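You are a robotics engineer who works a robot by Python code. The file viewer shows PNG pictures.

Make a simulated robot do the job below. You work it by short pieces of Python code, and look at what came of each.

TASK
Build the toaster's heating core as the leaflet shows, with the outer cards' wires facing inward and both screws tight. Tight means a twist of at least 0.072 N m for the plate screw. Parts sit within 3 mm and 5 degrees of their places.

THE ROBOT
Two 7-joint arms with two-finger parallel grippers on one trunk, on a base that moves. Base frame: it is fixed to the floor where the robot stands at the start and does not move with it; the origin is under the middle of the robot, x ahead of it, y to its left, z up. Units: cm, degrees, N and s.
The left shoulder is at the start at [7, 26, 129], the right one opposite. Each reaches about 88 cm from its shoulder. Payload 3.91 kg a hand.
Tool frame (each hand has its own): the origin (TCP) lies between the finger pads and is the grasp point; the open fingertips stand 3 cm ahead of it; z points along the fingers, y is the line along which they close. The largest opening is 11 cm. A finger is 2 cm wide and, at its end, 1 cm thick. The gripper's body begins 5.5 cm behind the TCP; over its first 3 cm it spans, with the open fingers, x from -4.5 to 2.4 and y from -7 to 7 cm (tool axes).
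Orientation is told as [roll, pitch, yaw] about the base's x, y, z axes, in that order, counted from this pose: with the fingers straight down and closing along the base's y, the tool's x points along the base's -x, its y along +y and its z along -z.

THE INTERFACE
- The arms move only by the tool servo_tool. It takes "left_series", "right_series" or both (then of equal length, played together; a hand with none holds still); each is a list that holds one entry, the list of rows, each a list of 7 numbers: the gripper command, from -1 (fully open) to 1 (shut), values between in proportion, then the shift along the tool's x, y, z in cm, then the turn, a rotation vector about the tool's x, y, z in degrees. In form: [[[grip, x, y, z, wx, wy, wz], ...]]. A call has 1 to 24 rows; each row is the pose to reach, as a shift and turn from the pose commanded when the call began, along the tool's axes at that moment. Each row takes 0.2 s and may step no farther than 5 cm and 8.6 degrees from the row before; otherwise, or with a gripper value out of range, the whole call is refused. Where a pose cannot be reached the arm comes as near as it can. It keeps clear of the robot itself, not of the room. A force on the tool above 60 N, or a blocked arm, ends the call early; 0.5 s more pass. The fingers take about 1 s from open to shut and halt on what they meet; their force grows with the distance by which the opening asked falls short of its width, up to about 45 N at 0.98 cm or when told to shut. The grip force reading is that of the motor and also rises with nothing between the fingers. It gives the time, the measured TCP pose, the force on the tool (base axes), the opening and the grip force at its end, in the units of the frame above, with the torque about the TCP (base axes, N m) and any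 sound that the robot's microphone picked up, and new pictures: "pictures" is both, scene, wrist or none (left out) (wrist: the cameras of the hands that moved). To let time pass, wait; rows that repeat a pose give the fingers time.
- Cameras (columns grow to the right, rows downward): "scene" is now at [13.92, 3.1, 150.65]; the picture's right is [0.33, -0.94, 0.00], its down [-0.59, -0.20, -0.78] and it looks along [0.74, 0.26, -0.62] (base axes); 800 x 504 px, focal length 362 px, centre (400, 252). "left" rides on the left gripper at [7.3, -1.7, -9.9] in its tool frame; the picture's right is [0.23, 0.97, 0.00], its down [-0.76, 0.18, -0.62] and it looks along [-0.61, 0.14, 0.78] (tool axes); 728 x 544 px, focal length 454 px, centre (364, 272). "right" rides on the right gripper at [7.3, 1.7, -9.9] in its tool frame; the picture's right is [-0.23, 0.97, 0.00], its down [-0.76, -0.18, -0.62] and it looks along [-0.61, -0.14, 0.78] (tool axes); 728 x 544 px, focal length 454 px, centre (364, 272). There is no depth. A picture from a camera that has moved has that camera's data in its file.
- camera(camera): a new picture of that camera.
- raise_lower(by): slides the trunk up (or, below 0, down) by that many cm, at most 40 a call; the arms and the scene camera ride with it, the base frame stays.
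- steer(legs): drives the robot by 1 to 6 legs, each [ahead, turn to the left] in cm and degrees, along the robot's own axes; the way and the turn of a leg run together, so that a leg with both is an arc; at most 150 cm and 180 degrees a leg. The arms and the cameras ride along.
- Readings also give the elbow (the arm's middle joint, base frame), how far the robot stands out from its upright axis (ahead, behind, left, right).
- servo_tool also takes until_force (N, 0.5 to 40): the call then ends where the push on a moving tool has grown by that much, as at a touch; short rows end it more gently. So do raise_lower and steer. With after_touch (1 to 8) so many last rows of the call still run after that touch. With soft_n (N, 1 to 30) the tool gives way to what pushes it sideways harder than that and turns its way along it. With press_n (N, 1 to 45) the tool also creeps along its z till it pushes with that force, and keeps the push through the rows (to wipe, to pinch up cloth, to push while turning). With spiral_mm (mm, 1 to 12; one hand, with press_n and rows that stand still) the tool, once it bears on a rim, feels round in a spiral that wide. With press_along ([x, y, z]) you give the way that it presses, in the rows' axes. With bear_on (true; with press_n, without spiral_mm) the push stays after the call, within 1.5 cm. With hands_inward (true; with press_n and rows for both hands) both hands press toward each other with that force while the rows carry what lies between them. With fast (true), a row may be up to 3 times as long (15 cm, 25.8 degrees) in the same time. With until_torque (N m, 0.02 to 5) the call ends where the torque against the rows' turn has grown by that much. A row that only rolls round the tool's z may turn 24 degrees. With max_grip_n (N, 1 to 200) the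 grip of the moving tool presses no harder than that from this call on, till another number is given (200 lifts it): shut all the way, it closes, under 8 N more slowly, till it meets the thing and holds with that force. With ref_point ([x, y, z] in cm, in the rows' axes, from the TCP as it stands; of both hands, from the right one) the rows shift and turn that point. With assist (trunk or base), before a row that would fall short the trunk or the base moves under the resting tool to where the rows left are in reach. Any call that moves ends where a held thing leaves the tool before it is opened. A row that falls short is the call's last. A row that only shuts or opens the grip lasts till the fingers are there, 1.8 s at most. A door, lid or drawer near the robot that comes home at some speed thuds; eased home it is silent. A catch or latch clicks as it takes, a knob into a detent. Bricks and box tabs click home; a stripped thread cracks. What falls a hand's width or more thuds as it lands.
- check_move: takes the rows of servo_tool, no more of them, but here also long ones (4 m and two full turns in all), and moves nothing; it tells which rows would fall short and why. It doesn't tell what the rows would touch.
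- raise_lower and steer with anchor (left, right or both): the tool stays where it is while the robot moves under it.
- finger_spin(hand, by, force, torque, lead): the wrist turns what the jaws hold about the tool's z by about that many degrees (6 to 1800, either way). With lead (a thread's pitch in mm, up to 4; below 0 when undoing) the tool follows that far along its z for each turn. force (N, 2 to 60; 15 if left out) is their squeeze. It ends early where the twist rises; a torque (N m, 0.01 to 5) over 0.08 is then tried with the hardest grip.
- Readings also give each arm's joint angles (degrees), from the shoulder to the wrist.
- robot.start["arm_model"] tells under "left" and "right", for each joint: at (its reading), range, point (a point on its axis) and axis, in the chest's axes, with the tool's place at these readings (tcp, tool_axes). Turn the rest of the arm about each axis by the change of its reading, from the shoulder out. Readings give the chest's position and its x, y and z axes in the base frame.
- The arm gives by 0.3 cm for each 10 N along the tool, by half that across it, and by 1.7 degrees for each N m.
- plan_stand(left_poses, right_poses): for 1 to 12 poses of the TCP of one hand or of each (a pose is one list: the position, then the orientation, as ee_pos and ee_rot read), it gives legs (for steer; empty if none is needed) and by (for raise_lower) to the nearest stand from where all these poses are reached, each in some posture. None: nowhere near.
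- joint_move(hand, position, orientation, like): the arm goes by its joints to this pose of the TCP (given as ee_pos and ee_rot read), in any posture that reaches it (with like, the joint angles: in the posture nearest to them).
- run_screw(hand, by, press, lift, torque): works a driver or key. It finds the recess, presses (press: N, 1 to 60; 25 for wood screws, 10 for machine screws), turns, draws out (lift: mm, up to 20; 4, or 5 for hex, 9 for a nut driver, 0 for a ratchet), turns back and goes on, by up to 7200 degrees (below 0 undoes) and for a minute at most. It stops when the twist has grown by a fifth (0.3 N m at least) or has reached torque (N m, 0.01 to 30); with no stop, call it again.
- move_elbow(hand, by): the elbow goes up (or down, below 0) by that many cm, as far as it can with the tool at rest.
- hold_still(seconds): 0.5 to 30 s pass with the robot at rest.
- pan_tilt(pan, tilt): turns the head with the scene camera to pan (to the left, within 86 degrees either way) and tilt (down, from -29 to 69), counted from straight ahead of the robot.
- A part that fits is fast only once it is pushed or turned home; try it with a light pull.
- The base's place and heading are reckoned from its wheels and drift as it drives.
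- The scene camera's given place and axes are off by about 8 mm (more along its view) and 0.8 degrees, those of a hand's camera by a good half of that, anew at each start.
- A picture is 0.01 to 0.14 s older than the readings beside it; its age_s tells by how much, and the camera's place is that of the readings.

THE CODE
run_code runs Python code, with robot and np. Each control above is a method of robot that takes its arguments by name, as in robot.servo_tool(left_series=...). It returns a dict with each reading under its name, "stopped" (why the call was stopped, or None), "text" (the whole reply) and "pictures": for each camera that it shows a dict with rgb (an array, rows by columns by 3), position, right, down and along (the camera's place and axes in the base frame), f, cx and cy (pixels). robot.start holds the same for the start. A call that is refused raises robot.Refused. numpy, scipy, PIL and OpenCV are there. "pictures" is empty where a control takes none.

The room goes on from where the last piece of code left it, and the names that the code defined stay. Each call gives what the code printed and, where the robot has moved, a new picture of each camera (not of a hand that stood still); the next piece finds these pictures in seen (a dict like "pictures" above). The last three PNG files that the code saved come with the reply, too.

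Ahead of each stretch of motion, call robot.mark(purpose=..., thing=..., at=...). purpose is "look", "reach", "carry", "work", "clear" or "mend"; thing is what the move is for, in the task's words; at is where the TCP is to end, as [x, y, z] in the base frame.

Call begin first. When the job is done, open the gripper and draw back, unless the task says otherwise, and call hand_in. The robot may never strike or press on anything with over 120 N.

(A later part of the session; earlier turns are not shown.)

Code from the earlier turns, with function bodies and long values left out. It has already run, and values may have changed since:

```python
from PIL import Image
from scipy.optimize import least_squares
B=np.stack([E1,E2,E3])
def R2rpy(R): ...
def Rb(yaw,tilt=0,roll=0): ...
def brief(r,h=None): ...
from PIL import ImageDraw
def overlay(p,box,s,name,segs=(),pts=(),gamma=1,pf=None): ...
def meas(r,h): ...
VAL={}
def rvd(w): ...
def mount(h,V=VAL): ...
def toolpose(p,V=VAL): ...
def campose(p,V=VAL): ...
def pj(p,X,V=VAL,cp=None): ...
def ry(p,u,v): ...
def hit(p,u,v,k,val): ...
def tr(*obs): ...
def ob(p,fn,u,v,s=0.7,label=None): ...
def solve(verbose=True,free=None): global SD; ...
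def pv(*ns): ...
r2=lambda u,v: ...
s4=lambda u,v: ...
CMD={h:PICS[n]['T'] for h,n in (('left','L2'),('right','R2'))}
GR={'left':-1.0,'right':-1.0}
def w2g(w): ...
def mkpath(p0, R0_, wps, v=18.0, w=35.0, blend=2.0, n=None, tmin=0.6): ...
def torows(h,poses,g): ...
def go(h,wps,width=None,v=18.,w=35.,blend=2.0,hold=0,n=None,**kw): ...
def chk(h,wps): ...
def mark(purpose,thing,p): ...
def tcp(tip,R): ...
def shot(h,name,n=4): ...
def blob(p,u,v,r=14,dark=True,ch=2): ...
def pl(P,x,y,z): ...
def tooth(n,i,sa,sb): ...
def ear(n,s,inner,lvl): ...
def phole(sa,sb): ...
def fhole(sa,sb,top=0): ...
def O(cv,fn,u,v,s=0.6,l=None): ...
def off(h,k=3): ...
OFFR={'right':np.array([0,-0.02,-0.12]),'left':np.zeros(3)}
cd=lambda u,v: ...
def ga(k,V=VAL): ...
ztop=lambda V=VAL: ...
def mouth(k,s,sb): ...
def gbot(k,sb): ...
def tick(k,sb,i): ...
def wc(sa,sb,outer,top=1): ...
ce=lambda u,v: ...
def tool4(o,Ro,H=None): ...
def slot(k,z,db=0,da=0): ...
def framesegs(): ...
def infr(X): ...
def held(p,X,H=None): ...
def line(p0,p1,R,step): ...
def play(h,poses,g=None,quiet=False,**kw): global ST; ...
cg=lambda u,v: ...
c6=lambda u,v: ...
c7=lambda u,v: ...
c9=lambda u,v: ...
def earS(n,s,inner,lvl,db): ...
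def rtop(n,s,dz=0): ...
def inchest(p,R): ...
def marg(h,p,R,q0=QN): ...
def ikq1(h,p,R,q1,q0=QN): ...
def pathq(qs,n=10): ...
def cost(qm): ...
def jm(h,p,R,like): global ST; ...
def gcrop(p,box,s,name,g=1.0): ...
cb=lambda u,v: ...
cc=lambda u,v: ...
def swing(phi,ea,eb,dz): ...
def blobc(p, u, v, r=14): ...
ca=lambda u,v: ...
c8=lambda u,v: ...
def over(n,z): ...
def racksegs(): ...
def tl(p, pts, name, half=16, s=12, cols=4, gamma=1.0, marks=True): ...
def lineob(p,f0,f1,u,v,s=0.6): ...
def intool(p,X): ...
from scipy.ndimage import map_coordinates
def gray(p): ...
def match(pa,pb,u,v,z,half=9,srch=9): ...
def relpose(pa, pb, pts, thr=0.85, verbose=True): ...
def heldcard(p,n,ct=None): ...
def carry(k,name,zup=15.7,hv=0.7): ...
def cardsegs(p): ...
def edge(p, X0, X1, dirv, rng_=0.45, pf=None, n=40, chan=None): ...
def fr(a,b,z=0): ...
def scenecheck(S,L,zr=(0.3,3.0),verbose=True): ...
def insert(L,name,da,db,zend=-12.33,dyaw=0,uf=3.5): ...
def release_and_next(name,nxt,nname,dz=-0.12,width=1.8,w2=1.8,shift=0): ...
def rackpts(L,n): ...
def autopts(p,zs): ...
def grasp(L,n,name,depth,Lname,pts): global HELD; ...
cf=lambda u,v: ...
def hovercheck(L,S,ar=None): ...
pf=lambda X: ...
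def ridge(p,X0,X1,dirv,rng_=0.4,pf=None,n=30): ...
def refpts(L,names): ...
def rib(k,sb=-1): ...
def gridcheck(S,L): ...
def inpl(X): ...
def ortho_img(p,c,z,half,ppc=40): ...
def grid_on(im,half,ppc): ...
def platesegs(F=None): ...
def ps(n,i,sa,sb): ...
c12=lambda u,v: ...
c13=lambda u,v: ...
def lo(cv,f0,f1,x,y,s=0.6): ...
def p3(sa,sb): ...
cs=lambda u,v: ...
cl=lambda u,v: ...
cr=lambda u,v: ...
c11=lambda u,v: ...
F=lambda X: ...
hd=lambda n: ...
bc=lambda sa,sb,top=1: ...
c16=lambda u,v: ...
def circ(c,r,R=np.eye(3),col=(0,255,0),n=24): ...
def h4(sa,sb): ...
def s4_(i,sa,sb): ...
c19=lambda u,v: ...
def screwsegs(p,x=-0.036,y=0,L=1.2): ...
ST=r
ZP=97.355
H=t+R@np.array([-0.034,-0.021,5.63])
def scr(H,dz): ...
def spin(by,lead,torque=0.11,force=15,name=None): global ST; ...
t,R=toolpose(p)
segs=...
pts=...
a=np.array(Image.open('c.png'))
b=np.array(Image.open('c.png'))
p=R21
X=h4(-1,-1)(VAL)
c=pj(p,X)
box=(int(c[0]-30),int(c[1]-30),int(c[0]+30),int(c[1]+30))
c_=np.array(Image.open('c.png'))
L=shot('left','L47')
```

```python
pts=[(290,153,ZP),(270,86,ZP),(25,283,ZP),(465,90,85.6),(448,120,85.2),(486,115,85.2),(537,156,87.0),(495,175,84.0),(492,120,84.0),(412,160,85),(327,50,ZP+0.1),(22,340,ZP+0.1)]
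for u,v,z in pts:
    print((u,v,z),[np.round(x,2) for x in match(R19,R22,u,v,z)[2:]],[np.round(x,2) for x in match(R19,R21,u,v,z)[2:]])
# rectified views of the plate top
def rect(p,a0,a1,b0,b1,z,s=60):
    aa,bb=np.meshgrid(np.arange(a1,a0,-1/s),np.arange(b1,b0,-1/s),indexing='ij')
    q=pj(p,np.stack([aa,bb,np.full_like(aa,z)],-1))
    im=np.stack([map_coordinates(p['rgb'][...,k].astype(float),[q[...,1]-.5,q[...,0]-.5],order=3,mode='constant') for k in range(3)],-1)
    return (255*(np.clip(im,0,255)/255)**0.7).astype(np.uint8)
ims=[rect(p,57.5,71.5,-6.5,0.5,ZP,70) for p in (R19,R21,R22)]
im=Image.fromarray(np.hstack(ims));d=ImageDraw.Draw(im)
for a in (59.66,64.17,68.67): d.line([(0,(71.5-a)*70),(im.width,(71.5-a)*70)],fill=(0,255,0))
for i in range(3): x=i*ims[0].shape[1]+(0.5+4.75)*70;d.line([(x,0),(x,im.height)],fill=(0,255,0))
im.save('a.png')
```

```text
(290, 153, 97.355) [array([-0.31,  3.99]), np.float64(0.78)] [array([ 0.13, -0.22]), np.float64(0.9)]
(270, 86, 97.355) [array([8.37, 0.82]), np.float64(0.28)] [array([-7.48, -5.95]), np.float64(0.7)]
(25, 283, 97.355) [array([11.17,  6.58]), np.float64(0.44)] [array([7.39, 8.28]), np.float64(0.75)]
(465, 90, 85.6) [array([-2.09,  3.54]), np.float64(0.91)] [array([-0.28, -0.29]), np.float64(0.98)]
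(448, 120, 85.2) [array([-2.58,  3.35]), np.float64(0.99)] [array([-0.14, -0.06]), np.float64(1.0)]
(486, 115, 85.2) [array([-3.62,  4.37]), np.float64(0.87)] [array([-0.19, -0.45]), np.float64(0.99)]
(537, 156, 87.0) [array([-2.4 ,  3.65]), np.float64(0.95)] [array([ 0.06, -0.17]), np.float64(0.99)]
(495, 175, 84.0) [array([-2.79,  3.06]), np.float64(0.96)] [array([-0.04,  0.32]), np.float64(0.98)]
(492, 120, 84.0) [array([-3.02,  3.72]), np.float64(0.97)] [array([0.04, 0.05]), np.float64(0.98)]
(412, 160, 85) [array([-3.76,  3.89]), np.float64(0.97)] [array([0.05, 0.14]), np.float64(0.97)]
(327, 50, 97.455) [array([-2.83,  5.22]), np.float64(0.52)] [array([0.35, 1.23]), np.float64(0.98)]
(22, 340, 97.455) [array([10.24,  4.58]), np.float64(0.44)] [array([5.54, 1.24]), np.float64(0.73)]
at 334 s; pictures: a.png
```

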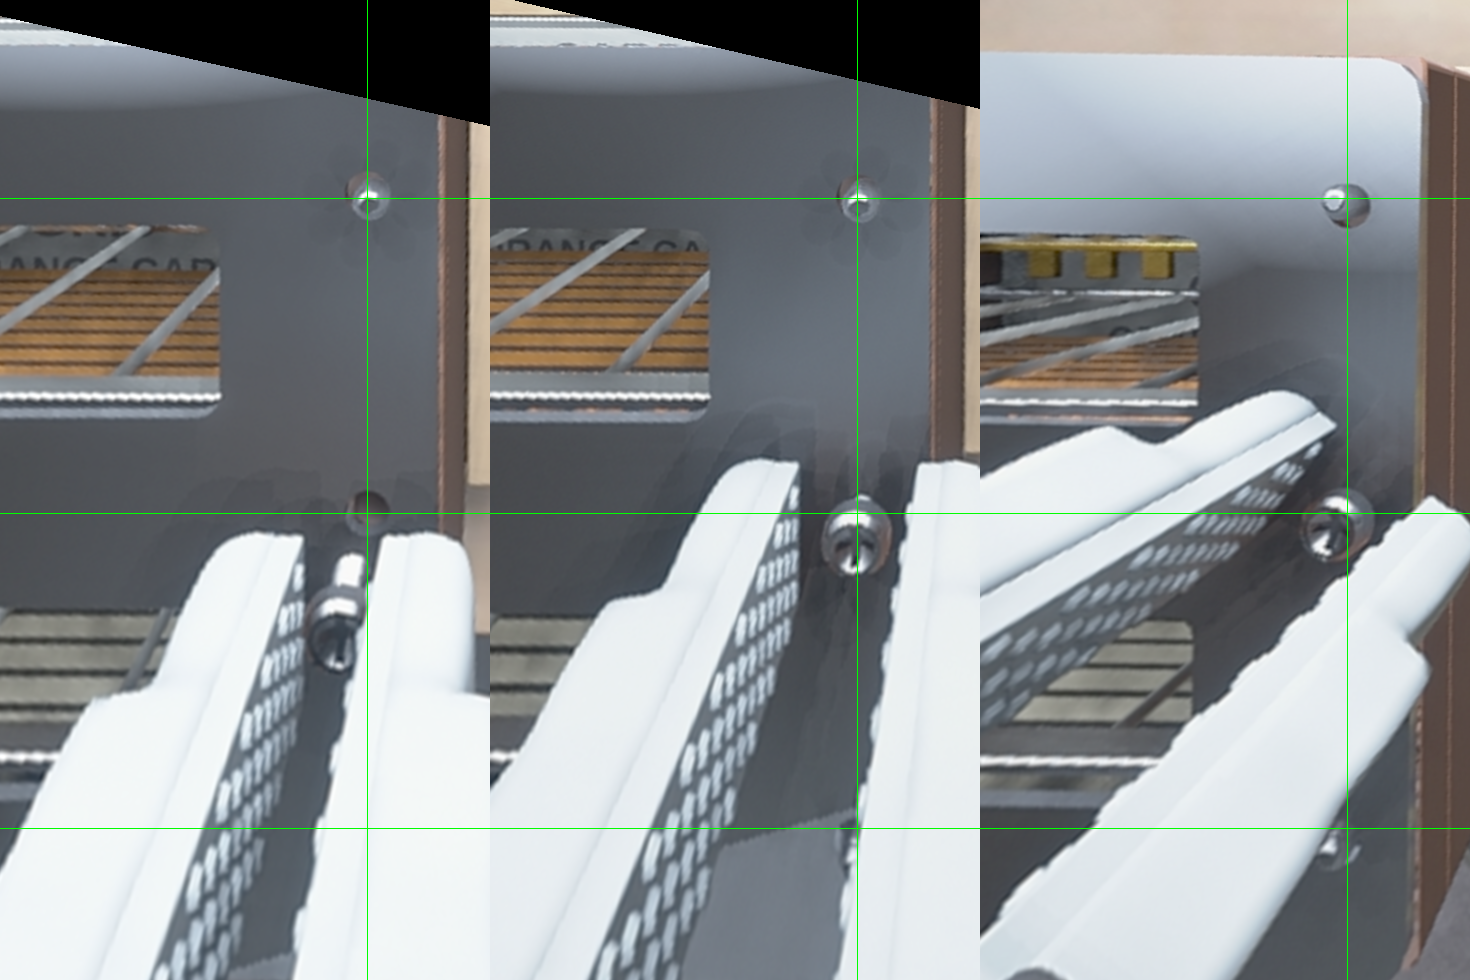

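```python
pts=[(290,153,ZP),(465,90,85.6),(448,120,85.2),(486,115,85.2),(537,156,87.0),(495,175,84.0),(492,120,84.0),(412,160,85)]
relpose(R19,R22,pts,thr=0.75)
print(toolpose(R22)[0],intool(R22,H),VAL.get('eR19'))
ims=[rect(p,62.5,69.5,-6.3,-1.8,ZP,130) for p in (R19,R21,R22)]
im=Image.fromarray(np.hstack(ims));d=ImageDraw.Draw(im)
for a in (64.21,68.69,68.28,65.55): d.line([(0,(69.5-a)*130),(im.width,(69.5-a)*130)],fill=(0,255,0))
for i in range(3):
    for b in (-4.75,-2.65,-5.77):
        x=i*ims[0].shape[1]+(-1.8-b)*130;d.line([(x,0),(x,im.height)],fill=(0,255,0))
im.save('a.png')
```

```text
8 matches [np.float64(0.78), np.float64(0.91), np.float64(0.99), np.float64(0.87), np.float64(0.95), np.float64(0.96), np.float64(0.97), np.float64(0.97)] res [-0.2 -0.2 -0.   0.1  0.1  0.2  0.  -0.1 -0.1 -0.   0.1  0.2  0.1  0.   0.1 -0. ] 
 e [ 0.031 -0.197 -0.047 -0.007  0.048 -0.02 ] +- [0.034 0.026 0.069]
[ 64.233  -4.976 100.528] [-0.178 -0.145  3.176] [-0.041 -0.062  0.026 -0.022  0.01  -0.001]
at 334 s; pictures: a.png
```

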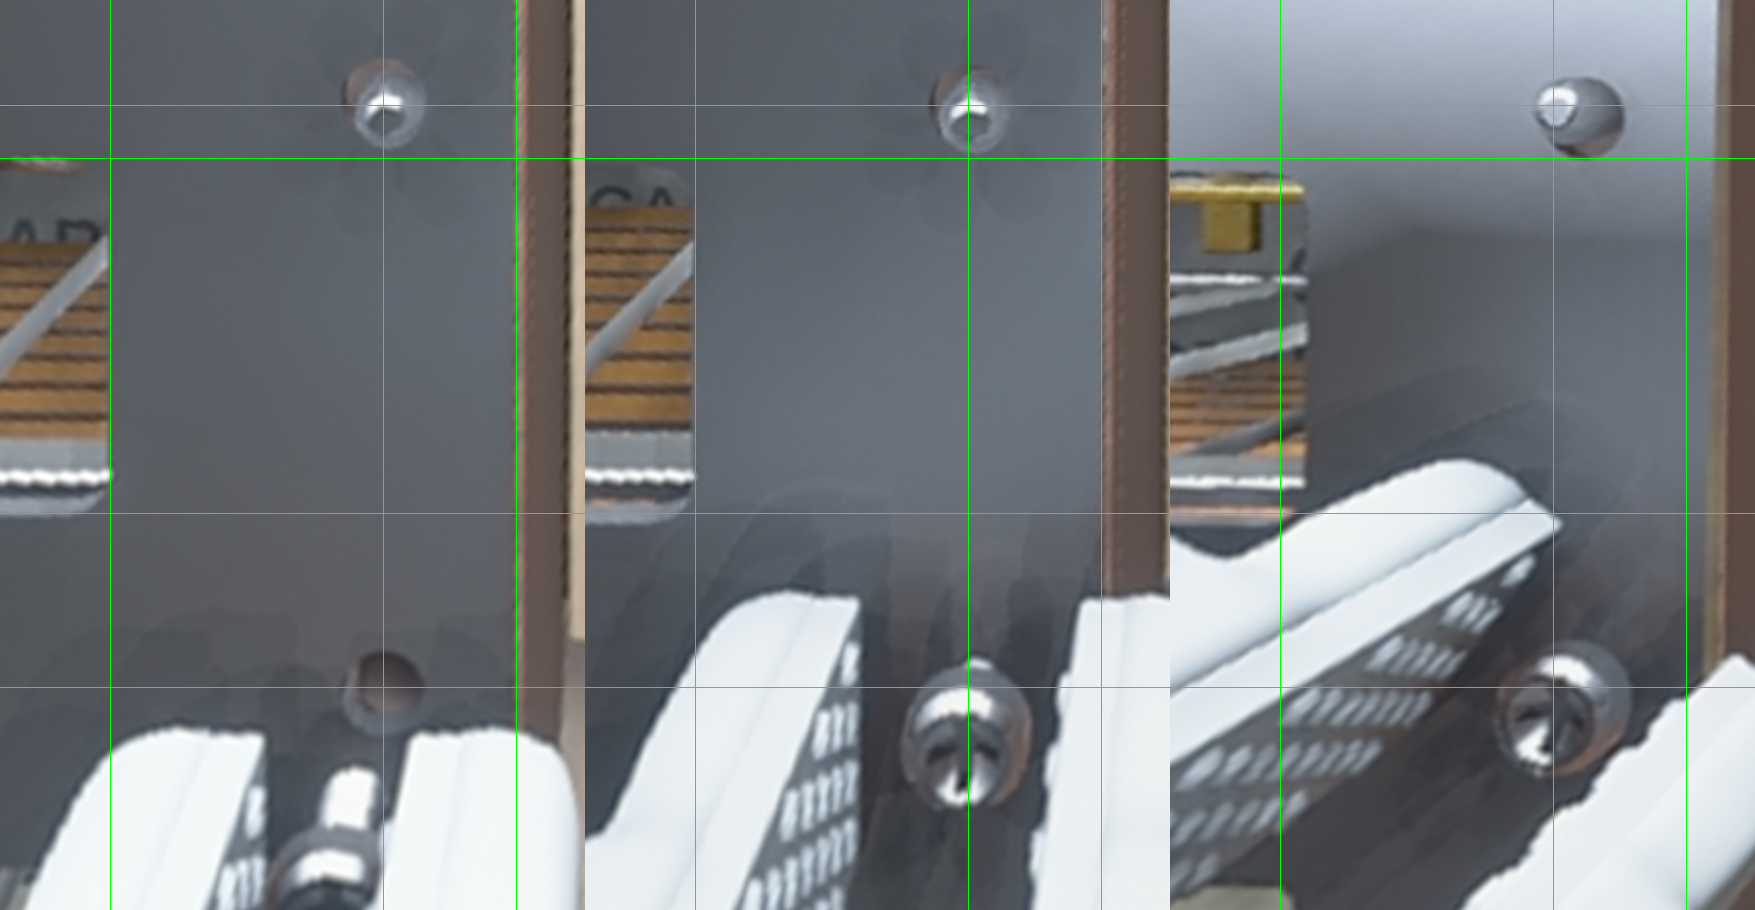

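```python
p0,R0c=CMD['right']
R1=Rb(143.1,0)
sh=np.array([-0.15,0.035,0])
mark('reach','screw',p0+sh+OFFR['right']+[0,0,-0.22])
poses=[(p0+sh*0.6+[0,0,-0.04],R1),(p0+sh+[0,0,-0.09],R1)]+[(p0+sh+[0,0,-z],R1) for z in np.arange(0.13,0.53,0.04)]
last=poses[-1][0]
poses+=[(last+[0,0,0.07],R1)]
rows=torows('right',poses,GR['right'])
r=robot.servo_tool(right_series=[rows],until_force=1.8,after_touch=1)
ST=r;brief(r,'right');print(r['stopped'])
print([l for l in r['text'].split('\n') if not l.startswith(('left_','right_','time_s','trunk','robot x','stands','chest','head'))])
m=meas(r,'right');CMD['right']=(m[0]-np.array([0.19,-0.23,-0.05]),R1)
p=shot('right','R23');t,R=toolpose(p)
c=pj(p,t+R@np.array([0,0,3.2]))
gcrop(p,(int(c[0]-60),int(c[1]-60),int(c[0]+60),int(c[1]+60)),8,'b.png',0.8)
```

```text
right board pos [ 64.016  -4.691 100.82 ] rpy [  0.   -0.2 143.1] F [-1.052  0.322  0.3  ] T [ 0.029 -0.04   0.02 ] w 1.48 gf 0.0 q [106.5, 15.7, -97.2, 114.8, -80.9, 13.3, 54.1]
 t 335.7 stopped None chest [17.99, 4.03, 119.84] [-0.0001, 0.0002, 1.0] []
None
["right joints allow a turn about the tool's z of: [110.0, -230.0]", 'a touch in row 3; it went on from row 13']
R23 cam-cmd [ 0.184 -0.314 -0.301] [-0.066 -0.057 -0.027] tcp-cmd [ 0.19 -0.23 -0.05]
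at 336 s; pictures: scene, b.png
```

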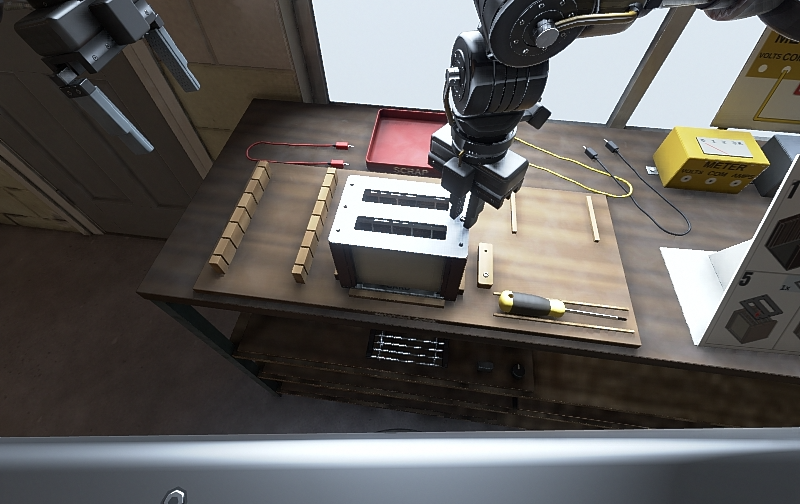

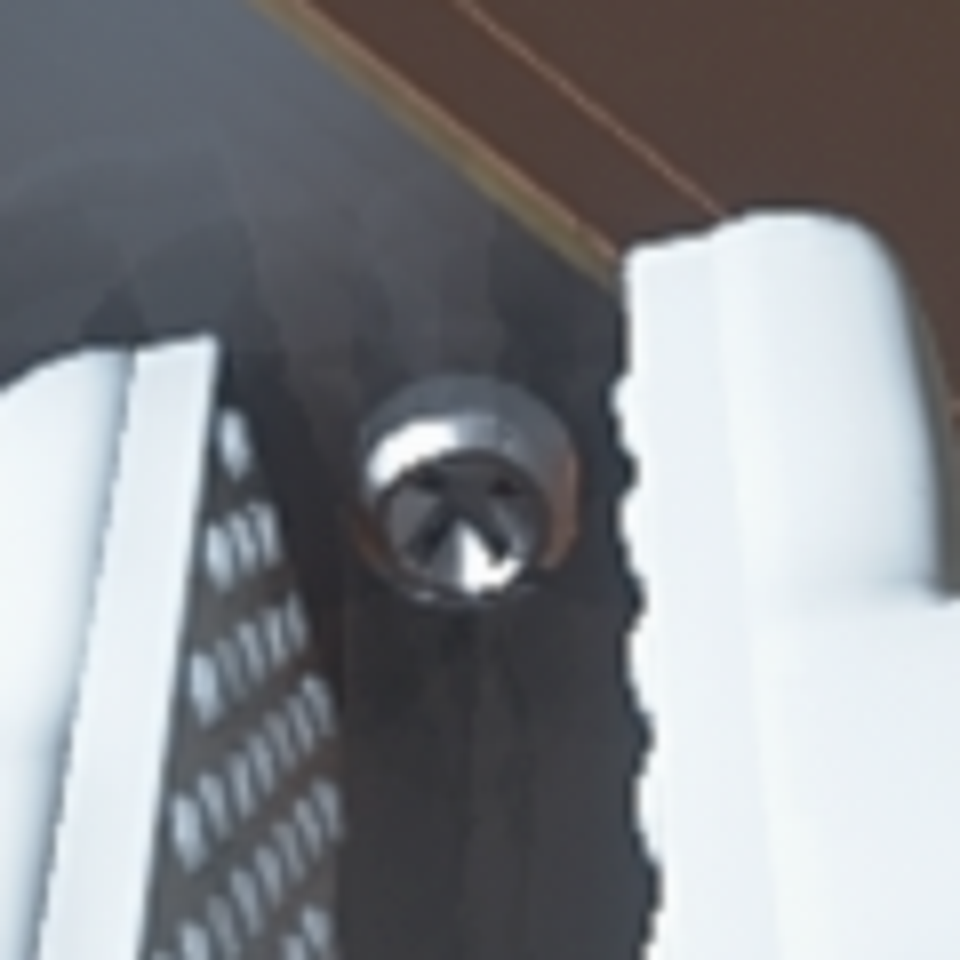

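```python
print({k:np.round(v,3) for k,v in VAL.items() if not k.startswith('e')})
gcrop(R23,(0,0,728,440),2,'a.png',0.7)
```

```text
{'dleft': array([-0.024,  0.199,  0.412, -0.514, -0.217, -0.14 ]), 'dright': array([ 0.023, -0.329,  0.155,  0.532,  0.443, -0.327]), 'dscene': array([ 0.351,  0.613, -0.284,  0.62 ,  0.256,  0.421]), 'fing': array([0.977, 2.979, 0.066]), 'zb': array([83.72]), 'lift': array([7.542, 1.322, 4.879, 1.277, 1.607, 0.981, 0.741, 0.134]), 'liftR': array([ 76.971, -24.423,  -5.014]), 'plate': array([79.3  , -5.172, -0.343]), 'holes': array([4.505, 8.704]), 'pth': array([0.22]), 'frame': array([64.173,  3.96 , -0.368]), 'fH': array([13.424,  0.556]), 'gv': array([1.403, 2.703, 3.997, 5.392]), 'fd': array([7.653, 7.011, 9.693, 6.575, 0.143, 0.952, 0.421]), 'tick': array([4.313, 6.   ]), 'liftR2': array([ 76.934, -24.384,  -4.979]), 'liftL': array([71.255, 18.115, -0.563]), 'card': array([ 7.542, 12.139]), 'g1': array([59.537, 27.993, -0.188]), 'c1': array([63.157, 27.945, -0.235]), 'g2': array([66.747, 27.958, -0.271]), 'g3': array([70.311, 27.961, -0.254]), 'co': array([73.939, 27.906, -0.427]), 'g4': array([77.513, 27.927, -0.271]), 'c2': array([81.138, 27.885, -0.364]), 'liftL2': array([ 77.91 ,  12.097, -57.971]), 'slot': array([1.342, 4.043, 6.586]), 'plate2': array([79.328, -5.166, -0.706]), 'plate3': array([64.105,  3.785,  0.068, 98.826,  0.058, -0.005]), 'sb': array([ 67.557, -10.649]), 'sf': array([ 62.574, -10.638]), 'blk': array([ 65.041, -10.65 ,  -0.217]), 'bd': array([4.179, 1.21 , 1.505, 0.143]), 'plate4': array([64.216,  3.953, -0.31 ])}
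at 336 s; pictures: a.png
```

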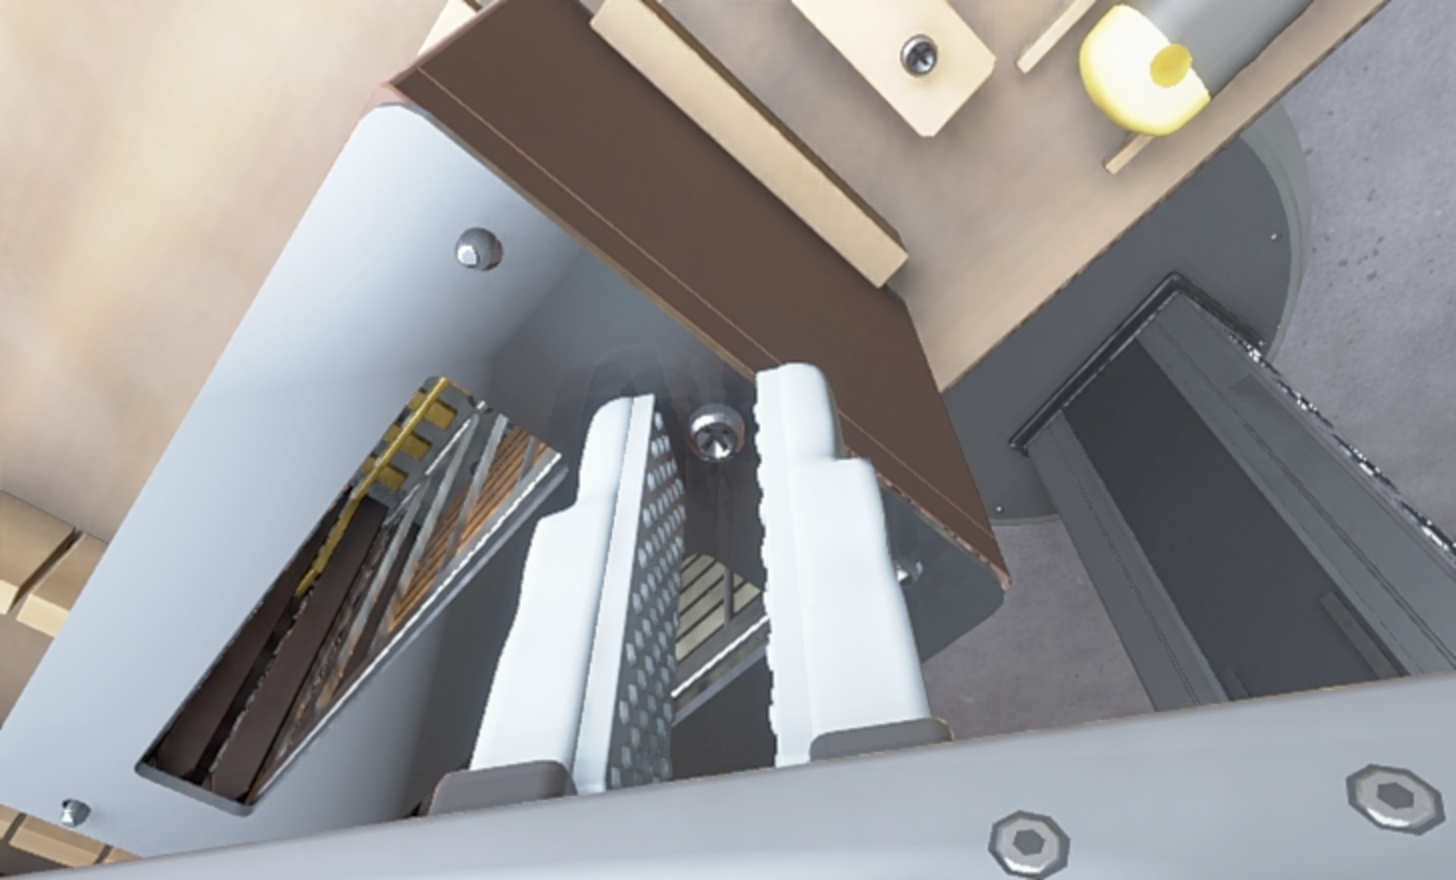

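```python
from scipy.ndimage import gaussian_filter
PL=lambda a,b,dz=0:pl(VAL['plate4'],a,b,ZP+dz)
def edgefit(p,edges,extra={},it=3,srch=(7,3,2),show=None):
    n='e'+p['name'];x=np.r_[VAL.get(n,np.zeros(6)),[v for v in extra.values()]];keys=list(extra)
    rgb=[gaussian_filter(p['rgb'][...,k].astype(float),0.6) for k in range(3)]
    def ends(e,x):
        D=dict(zip(keys,x[6:]));return e(D)
    for k in range(it):
        V=dict(VAL);V[n]=x[:6];obs=[]
        for ie,e in enumerate(edges):
            A,Bq=ends(e,x);qa,qb=pj(p,A,V),pj(p,Bq,V);L=np.linalg.norm(qb-qa);tv=(qb-qa)/L;nv=np.array([-tv[1],tv[0]])
            N=max(2,min(8,int(L/14)))
            for s in (np.arange(N)+.5)/N:
                c=qa+(qb-qa)*s;ds=np.arange(-srch[k]-1,srch[k]+1.01,0.1);ts=np.arange(-5,5.1,1)
                Q=c+ds[:,None,None]*nv+ts[None,:,None]*tv
                pr=np.stack([map_coordinates(ch,[Q[...,1]-.5,Q[...,0]-.5],order=1,mode='nearest').mean(1) for ch in rgb],-1)
                g=np.linalg.norm(pr[10:]-pr[:-10],axis=1);dd=ds[5:-5];j=np.argmax(g*np.exp(-(dd/srch[k])**2*0.5))
                w=np.clip(g-0.6*g[j],0,None)*(abs(dd-dd[j])<1.5);obs.append((ie,c+nv*(w@dd)/w.sum()))
        def f(x):
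            V=dict(VAL);V[n]=x[:6];out=list(x[:6]/np.array([.3,.3,.3,.3,.3,.5]))+list((x[6:]-np.array(list(extra.values())))/0.2)
            E=[[pj(p,X,V) for X in ends(e,x)] for e in edges]
            for ie,q in obs:
                qa,qb=E[ie];tv=(qb-qa)/np.linalg.norm(qb-qa);out.append(((q-qa)@np.array([-tv[1],tv[0]]))/0.4)
            return np.array(out)
        s=least_squares(f,x,loss='soft_l1');x=s.x
    VAL[n]=x[:6];res=s.fun[len(x):]*.4
    print('e',x.round(3),'sd',np.sqrt(np.diag(np.linalg.inv(s.jac.T@s.jac))).round(3))
    for ie in range(len(edges)): print(ie,np.array([r_ for r_,o in zip(res,obs) if o[0]==ie]).round(1))
    return [ends(e,x) for e in edges]
sa0,sa1,sb=VAL['slot']
ed=[lambda D:(PL(sa1,-6.0),PL(sa1,6.0)),
    lambda D:(PL(sa1-0.4,-sb),PL(sa0+0.4,-sb)),
    lambda D:(PL(sa1-0.4,sb,-0.22),PL(sa0+0.4,sb,-0.22)),
    lambda D:(PL(D['A'],-9),PL(D['A'],5)),
    lambda D:(PL(-D['A'],-9),PL(-D['A'],-7.2)),
    lambda D:(PL(-sa0,-6.2),PL(-sa0,-5.7)),
    lambda D:(PL(-sa0-0.4,-sb),PL(-sa1+0.7,-sb)),
    lambda D:(PL(5.8,-D['Bb'],-0.22),PL(0.8,-D['Bb'],-0.22))]
for p in (R22,R23):
    VAL['e'+p['name']]=np.array([0.1,0,0,0,0,0.]) if p is R22 else np.array([0.1,0,-0.15,0,0,0.])
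    sg=edgefit(p,ed,dict(A=6.55,Bb=9.7))
    print(p['name'],toolpose(p)[0],'hole in tool',intool(p,h4(0,-1)(VAL)))
p=R23
segs=[tuple(s_) for s_ in sg]
for sa in(-1,1):
    for sb_ in(-1,1): segs+=circ(h4(sa,sb_)(VAL),0.3,np.eye(3),(0,255,0))
overlay(p,(0,0,728,440),2,'a.png',segs,pf=lambda X:pj(p,X),gamma=0.7)
H0=h4(0,-1)(VAL)
def scr(H,dz,r=0.48):
    I=np.eye(3)
    return circ(H+[0,0,dz],r,I,(255,0,0))+circ(H+[0,0,dz+0.35],0.33,I,(255,0,0))
ims=[]
for p in (R22,R23):
    c=pj(p,H0+[0,0,0.2]);box=(int(c[0]-30),int(c[1]-30),int(c[0]+30),int(c[1]+30))
    overlay(p,box,10,'c.png',scr(H0,0.0),pf=lambda X:pj(p,X),gamma=0.8);ims.append(np.array(Image.open('c.png')))
Image.fromarray(np.hstack(ims)).save('c.png')
```

```text
e [ 0.119 -0.018 -0.132  0.363  0.107  0.641  6.614  9.742] sd [0.016 0.021 0.039 0.128 0.197 0.056 0.012 0.013]
0 [ 0.6  0.5 -0.1 -0.1 -0.1 -0.2 -0.1 -0. ]
1 [ 2.2 -0.4 -0.1 -0.4]
2 [-0.1 -0.1  0. ]
3 [-0.3 -0.  -0.   0.   0.   0.1  0.2  0.2]
4 [0.1 0.  0. ]
5 [-2.  -0.1]
6 [0.  1.7]
7 [ 0.3  0.4  0.3  0.1 -0.1 -0.3 -0.3 -0.5]
R22 [ 64.321  -4.796 100.443] hole in tool [-0.127  0.064  3.089]
e [ 0.142 -0.057 -0.077  0.147 -0.104  0.673  6.629  9.622] sd [0.015 0.019 0.037 0.123 0.192 0.05  0.012 0.011]
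0 [ 0.2  0.4 -0.1 -0.2 -0.  -0.  -0.1 -0. ]
1 [ 1.1 -0.3  0.1  0. ]
2 [-0.  -0.1  0.1]
3 [-0.1 -0.  -0.1 -0.   0.   0.1  0.1  0.1]
4 [-0.  -0.  -0.1]
5 [-0.4  1.6]
6 [ 0.  -0.4]
7 [-0.1 -0.  -0.  -0.  -0.1 -0.   0.1  0.2]
R23 [ 64.155  -4.79  100.617] hole in tool [-0.008 -0.031  3.262]
at 336 s; pictures: a.png, c.png
```

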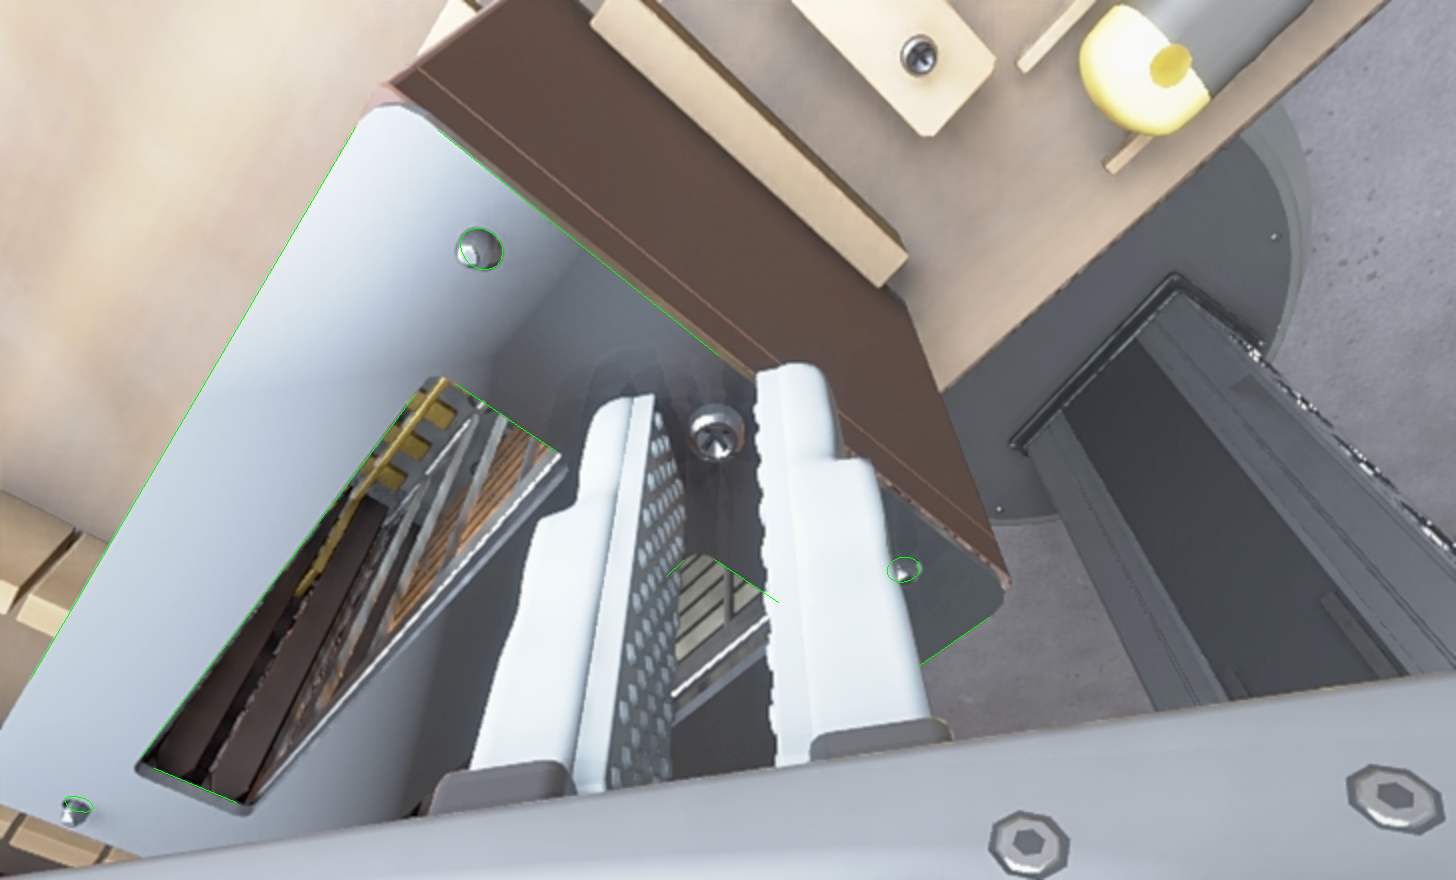

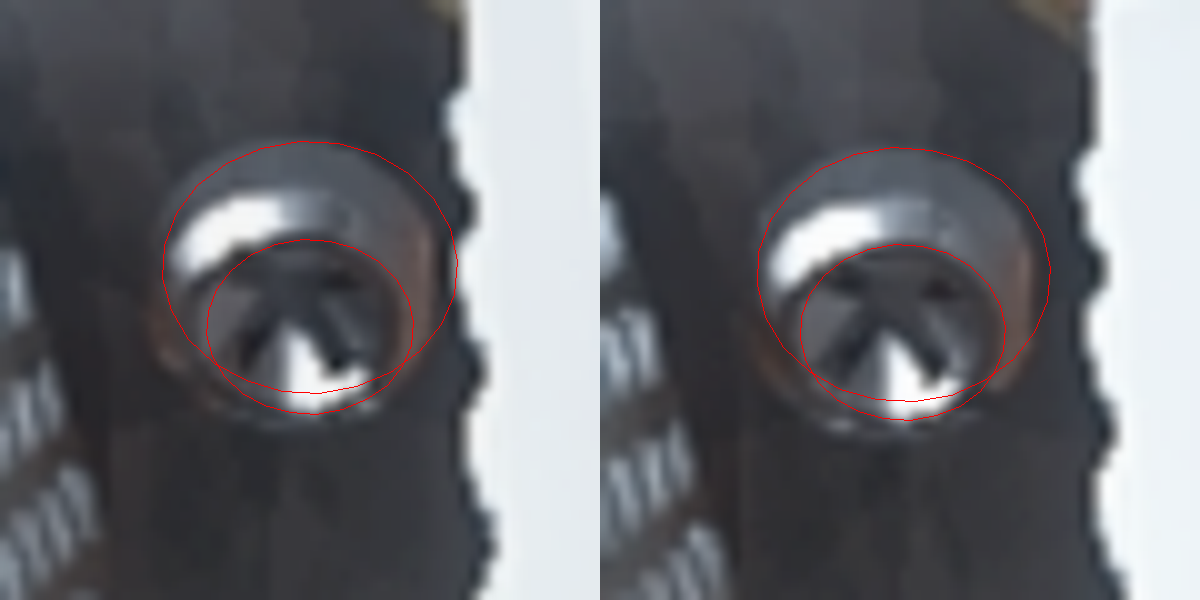

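```python
def tq(n=6,h='right'):
    global ST
    T=[];F=[]
    for i in range(n):
        r=robot.hold_still(seconds=0.5);T.append(r[h+'_ft_torque']);F.append(r[h+'_mean force'] if h+'_mean force' in r else r[h+'_contact_force'])
    ST=r;T=np.array(T);print('Tz',T[:,2],'mean T',T.mean(0).round(3),'F',(B@np.mean(F,0)).round(2));return T[:,2].mean()
p0,R1=CMD['right']
p1=p0+np.array([0.02,0.01,-0.18])
mark('reach','screw',p1+OFFR['right'])
r=play('right',[((p0+p1)/2,R1),(p1,R1),(p1,R1)],g=[GR['right'],GR['right'],1.0],max_grip_n=28)
T0=tq(4)
p=shot('right','R24');sg=edgefit(p,ed,dict(A=6.62,Bb=9.65));print(toolpose(p)[0],'hole in tool',intool(p,H0))
t,R=toolpose(p);c=pj(p,t+R@np.array([0,0,3.0]))
gcrop(p,(int(c[0]-60),int(c[1]-60),int(c[0]+60),int(c[1]+60)),8,'b.png',0.8)
```

```text
right board pos [ 64.087  -4.765 100.7  ] rpy [ -0.3   0.1 143. ] F [2.968 1.498 3.5  ] T [ 0.07  -0.011 -0.05 ] w 0.78 gf 28.8 q [108.6, 15.4, -100.9, 115.4, -76.9, 13.4, 55.0]
 t 337.5 stopped None chest [17.97, 4.09, 120.13] [0.0001, 0.0004, 1.0] []
  meas-goal [ 0.241 -0.314  0.01 ] [ 0.18 -0.26 -0.1 ]
   ["right joints allow a turn about the tool's z of: [110.0, -230.0]"]
Tz [ 0.02 -0.01 -0.04  0.03] mean T [ 0.028 -0.015  0.   ] F [2.38 1.53 3.05]
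R24 cam-cmd [ 0.153 -0.292 -0.083] [ 0.056 -0.341 -0.144] tcp-cmd [ 0.239 -0.324  0.01 ]
e [ 0.074  0.007 -0.178  0.35   0.237  0.504  6.625  9.771] sd [0.015 0.023 0.042 0.137 0.218 0.049 0.013 0.012]
0 [ 0.   0.  -0.2 -0.1  0.2  0.1  0.1  0. ]
1 [ 0.2 -0.2  0.2  0.1]
2 [-0.1 -0.1  0.1]
3 [-0.1 -0.1 -0.1 -0.  -0.   0.   0.1  0.1]
4 [-0.1 -0.  -0.1]
5 [ 0.9 -0.6]
6 [-1.9  0.1]
7 [ 0.3  0.2  0.1  0.1 -0.1 -0.2 -0.3 -0.3]
[ 64.116  -4.752 100.475] hole in tool [ 0.055 -0.008  3.12 ]
at 340 s; pictures: scene, right, b.png
```

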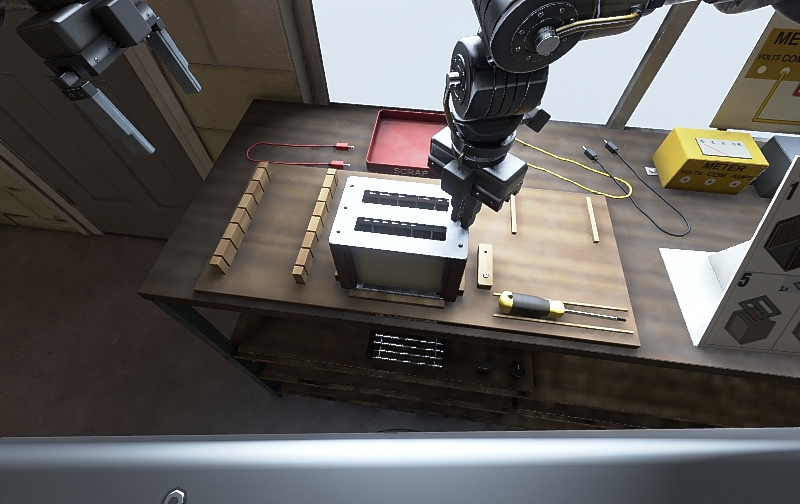

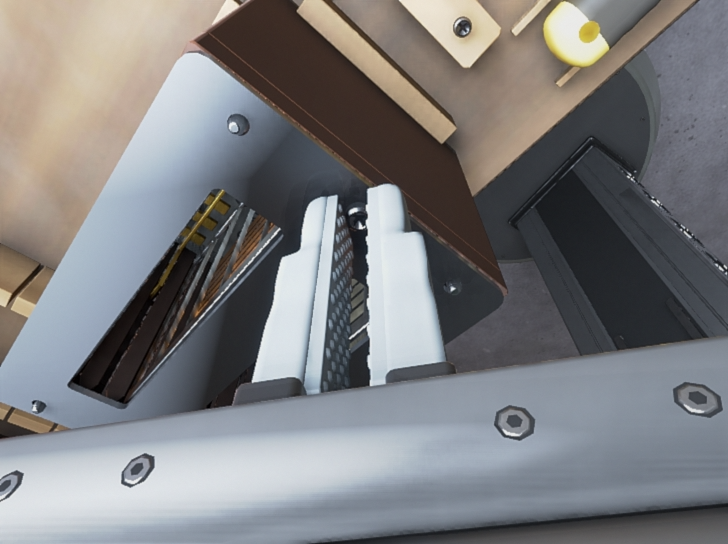

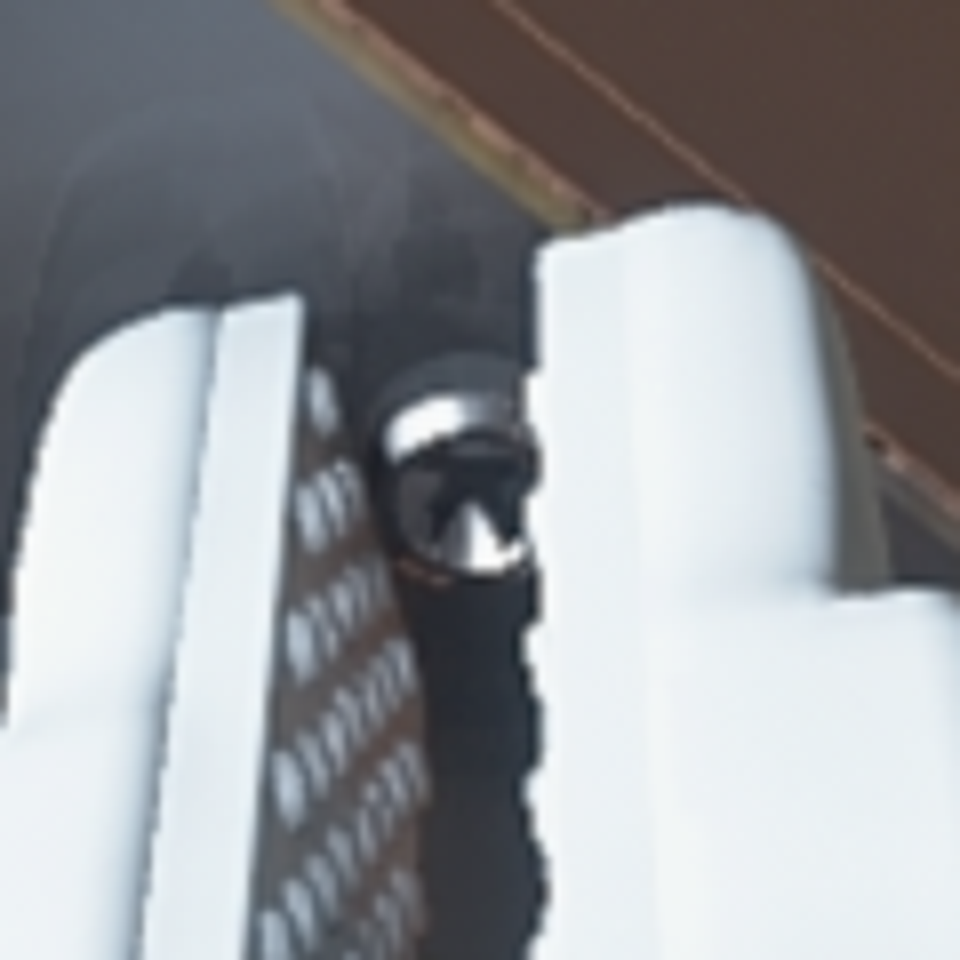

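```python
p1,R1=CMD['right']
mark('work','screw',p1+OFFR['right'])
rows=[[1.0,0,0,0,0,0,2.0*(i+1)] for i in range(24)]
r=robot.servo_tool(right_series=[rows],until_torque=0.12);ST=r;brief(r,'right')
print([l for l in r['text'].split('\n') if not l.startswith(('left_','right_','time_s','trunk','robot x','stands','chest','head'))])
m=meas(r,'right');yaw=R2rpy(m[1])[2];CMD['right']=(p1,Rb(yaw,0))
T1=tq(5)
p=shot('right','R25')
t,R=toolpose(p);c=pj(p,t+R@np.array([0,0,3.0]))
gcrop(p,(int(c[0]-60),int(c[1]-60),int(c[0]+60),int(c[1]+60)),8,'b.png',0.8)
```

```text
right board pos [ 64.149  -4.701 100.73 ] rpy [-0.3 -0.3 94.9] F [3.063 1.469 3.1  ] T [0.021 0.035 0.01 ] w 0.78 gf 29.1 q [113.8, 14.4, -108.1, 115.8, -69.0, 15.3, 103.8]
 t 348.0 stopped None chest [18.0, 3.95, 119.97] [0.0001, 0.0004, 1.0] []
["right joints allow a turn about the tool's z of: [70.0, -280.0]"]
Tz [ 0.02  0.03  0.02 -0.02 -0.02] mean T [ 0.048 -0.034  0.006] F [2.29 1.8  3.06]
R25 cam-cmd [ 0.345 -0.357 -0.171] [ 0.329 -0.299 -0.109] tcp-cmd [ 0.3   -0.259  0.04 ]
at 351 s; pictures: scene, right, b.png
```

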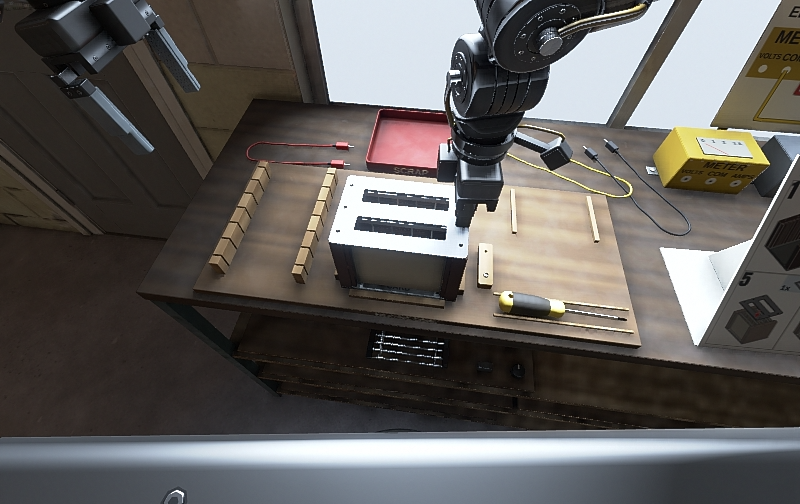

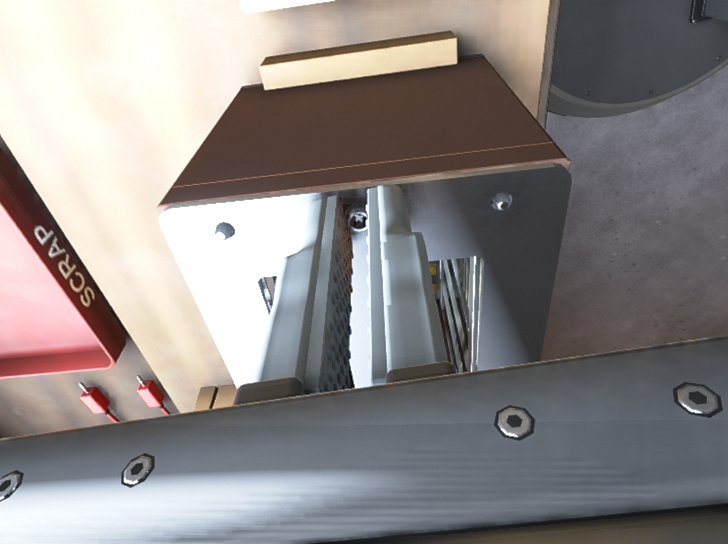

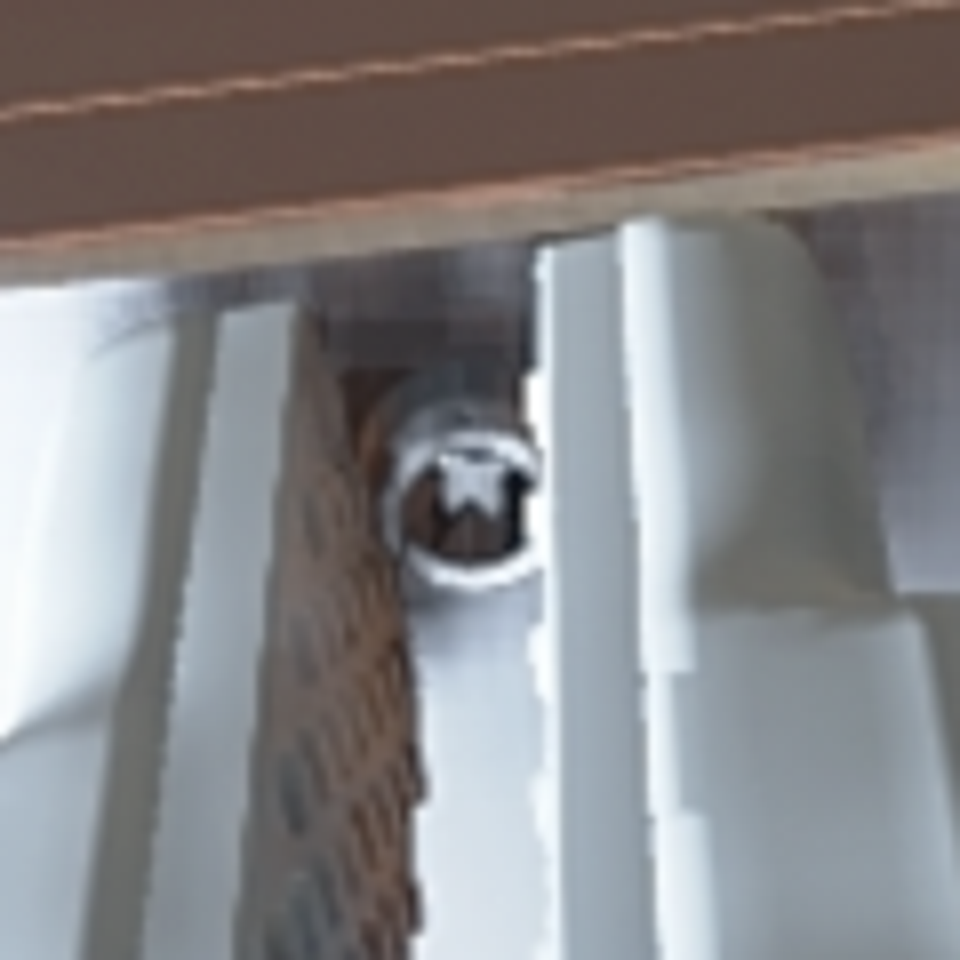

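```python
p=R25
ed25=[lambda D:(PL(D['A'],-9),PL(D['A'],2)),
      lambda D:(PL(-D['A'],-9),PL(-D['A'],0)),
      lambda D:(PL(5.8,-D['Bb']),PL(2.0,-D['Bb'])),
      lambda D:(PL(-2.0,-D['Bb']),PL(-5.8,-D['Bb'])),
      lambda D:(PL(-sa1,-6.2),PL(-sa1,-1)),
      lambda D:(PL(-sa1+0.3,-sb),PL(-sa1+1.5,-sb)),
      lambda D:(PL(sa1,-6.3),PL(sa1,-5.3))]
VAL['eR25']=np.array([0,0,-0.15,0,0,0.6])
sg=edgefit(p,ed25,dict(A=6.62,Bb=9.7))
print(toolpose(p)[0],'hole in tool',intool(p,H0))
segs=[tuple(s_) for s_ in sg]
for sa in(-1,1): segs+=circ(h4(sa,-1)(VAL),0.3,np.eye(3),(0,255,0))
overlay(p,(120,120,620,420),3,'a.png',segs,pf=lambda X:pj(p,X),gamma=1)
ims=[]
for p in (R23,R24,R25):
    c=pj(p,H0+[0,0,0.2]);box=(int(c[0]-25),int(c[1]-25),int(c[0]+25),int(c[1]+25));print(box)
    overlay(p,box,10,'c.png',scr(H0,0.0),pf=lambda X:pj(p,X),gamma=0.8);a=np.array(Image.open('c.png'))
    gcrop(p,box,10,'c.png',0.8);ims.append(np.vstack([a,np.array(Image.open('c.png'))]))
Image.fromarray(np.hstack(ims)).save('c.png')
```

```text
e [-0.132 -0.142  0.068  0.06  -0.767  0.287  6.741  9.742] sd [0.027 0.032 0.038 0.168 0.193 0.091 0.017 0.018]
0 [-0.4 -0.3 -0.2 -0.1 -0.1  0.1  0.4 -0.2]
1 [-0.3 -0.2 -0.2 -0.2 -0.   0.   0.1  0.1]
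2 [ 0.1  0.1  0.   0.1  0.   0.  -0.  -0. ]
3 [ 0.1  0.1  0.1  0.  -0.1 -0.1 -0.2 -0.2]
4 [ 0.3  0.4 -0.1  0.2  0.3 -0.1]
5 [ 0. -0.]
6 [0.8 1. ]
[ 64.036  -4.902 100.692] hole in tool [-0.119 -0.086  3.34 ]
(334, 192, 384, 242)
(334, 193, 384, 243)
(333, 194, 383, 244)
at 351 s; pictures: a.png, c.png
```

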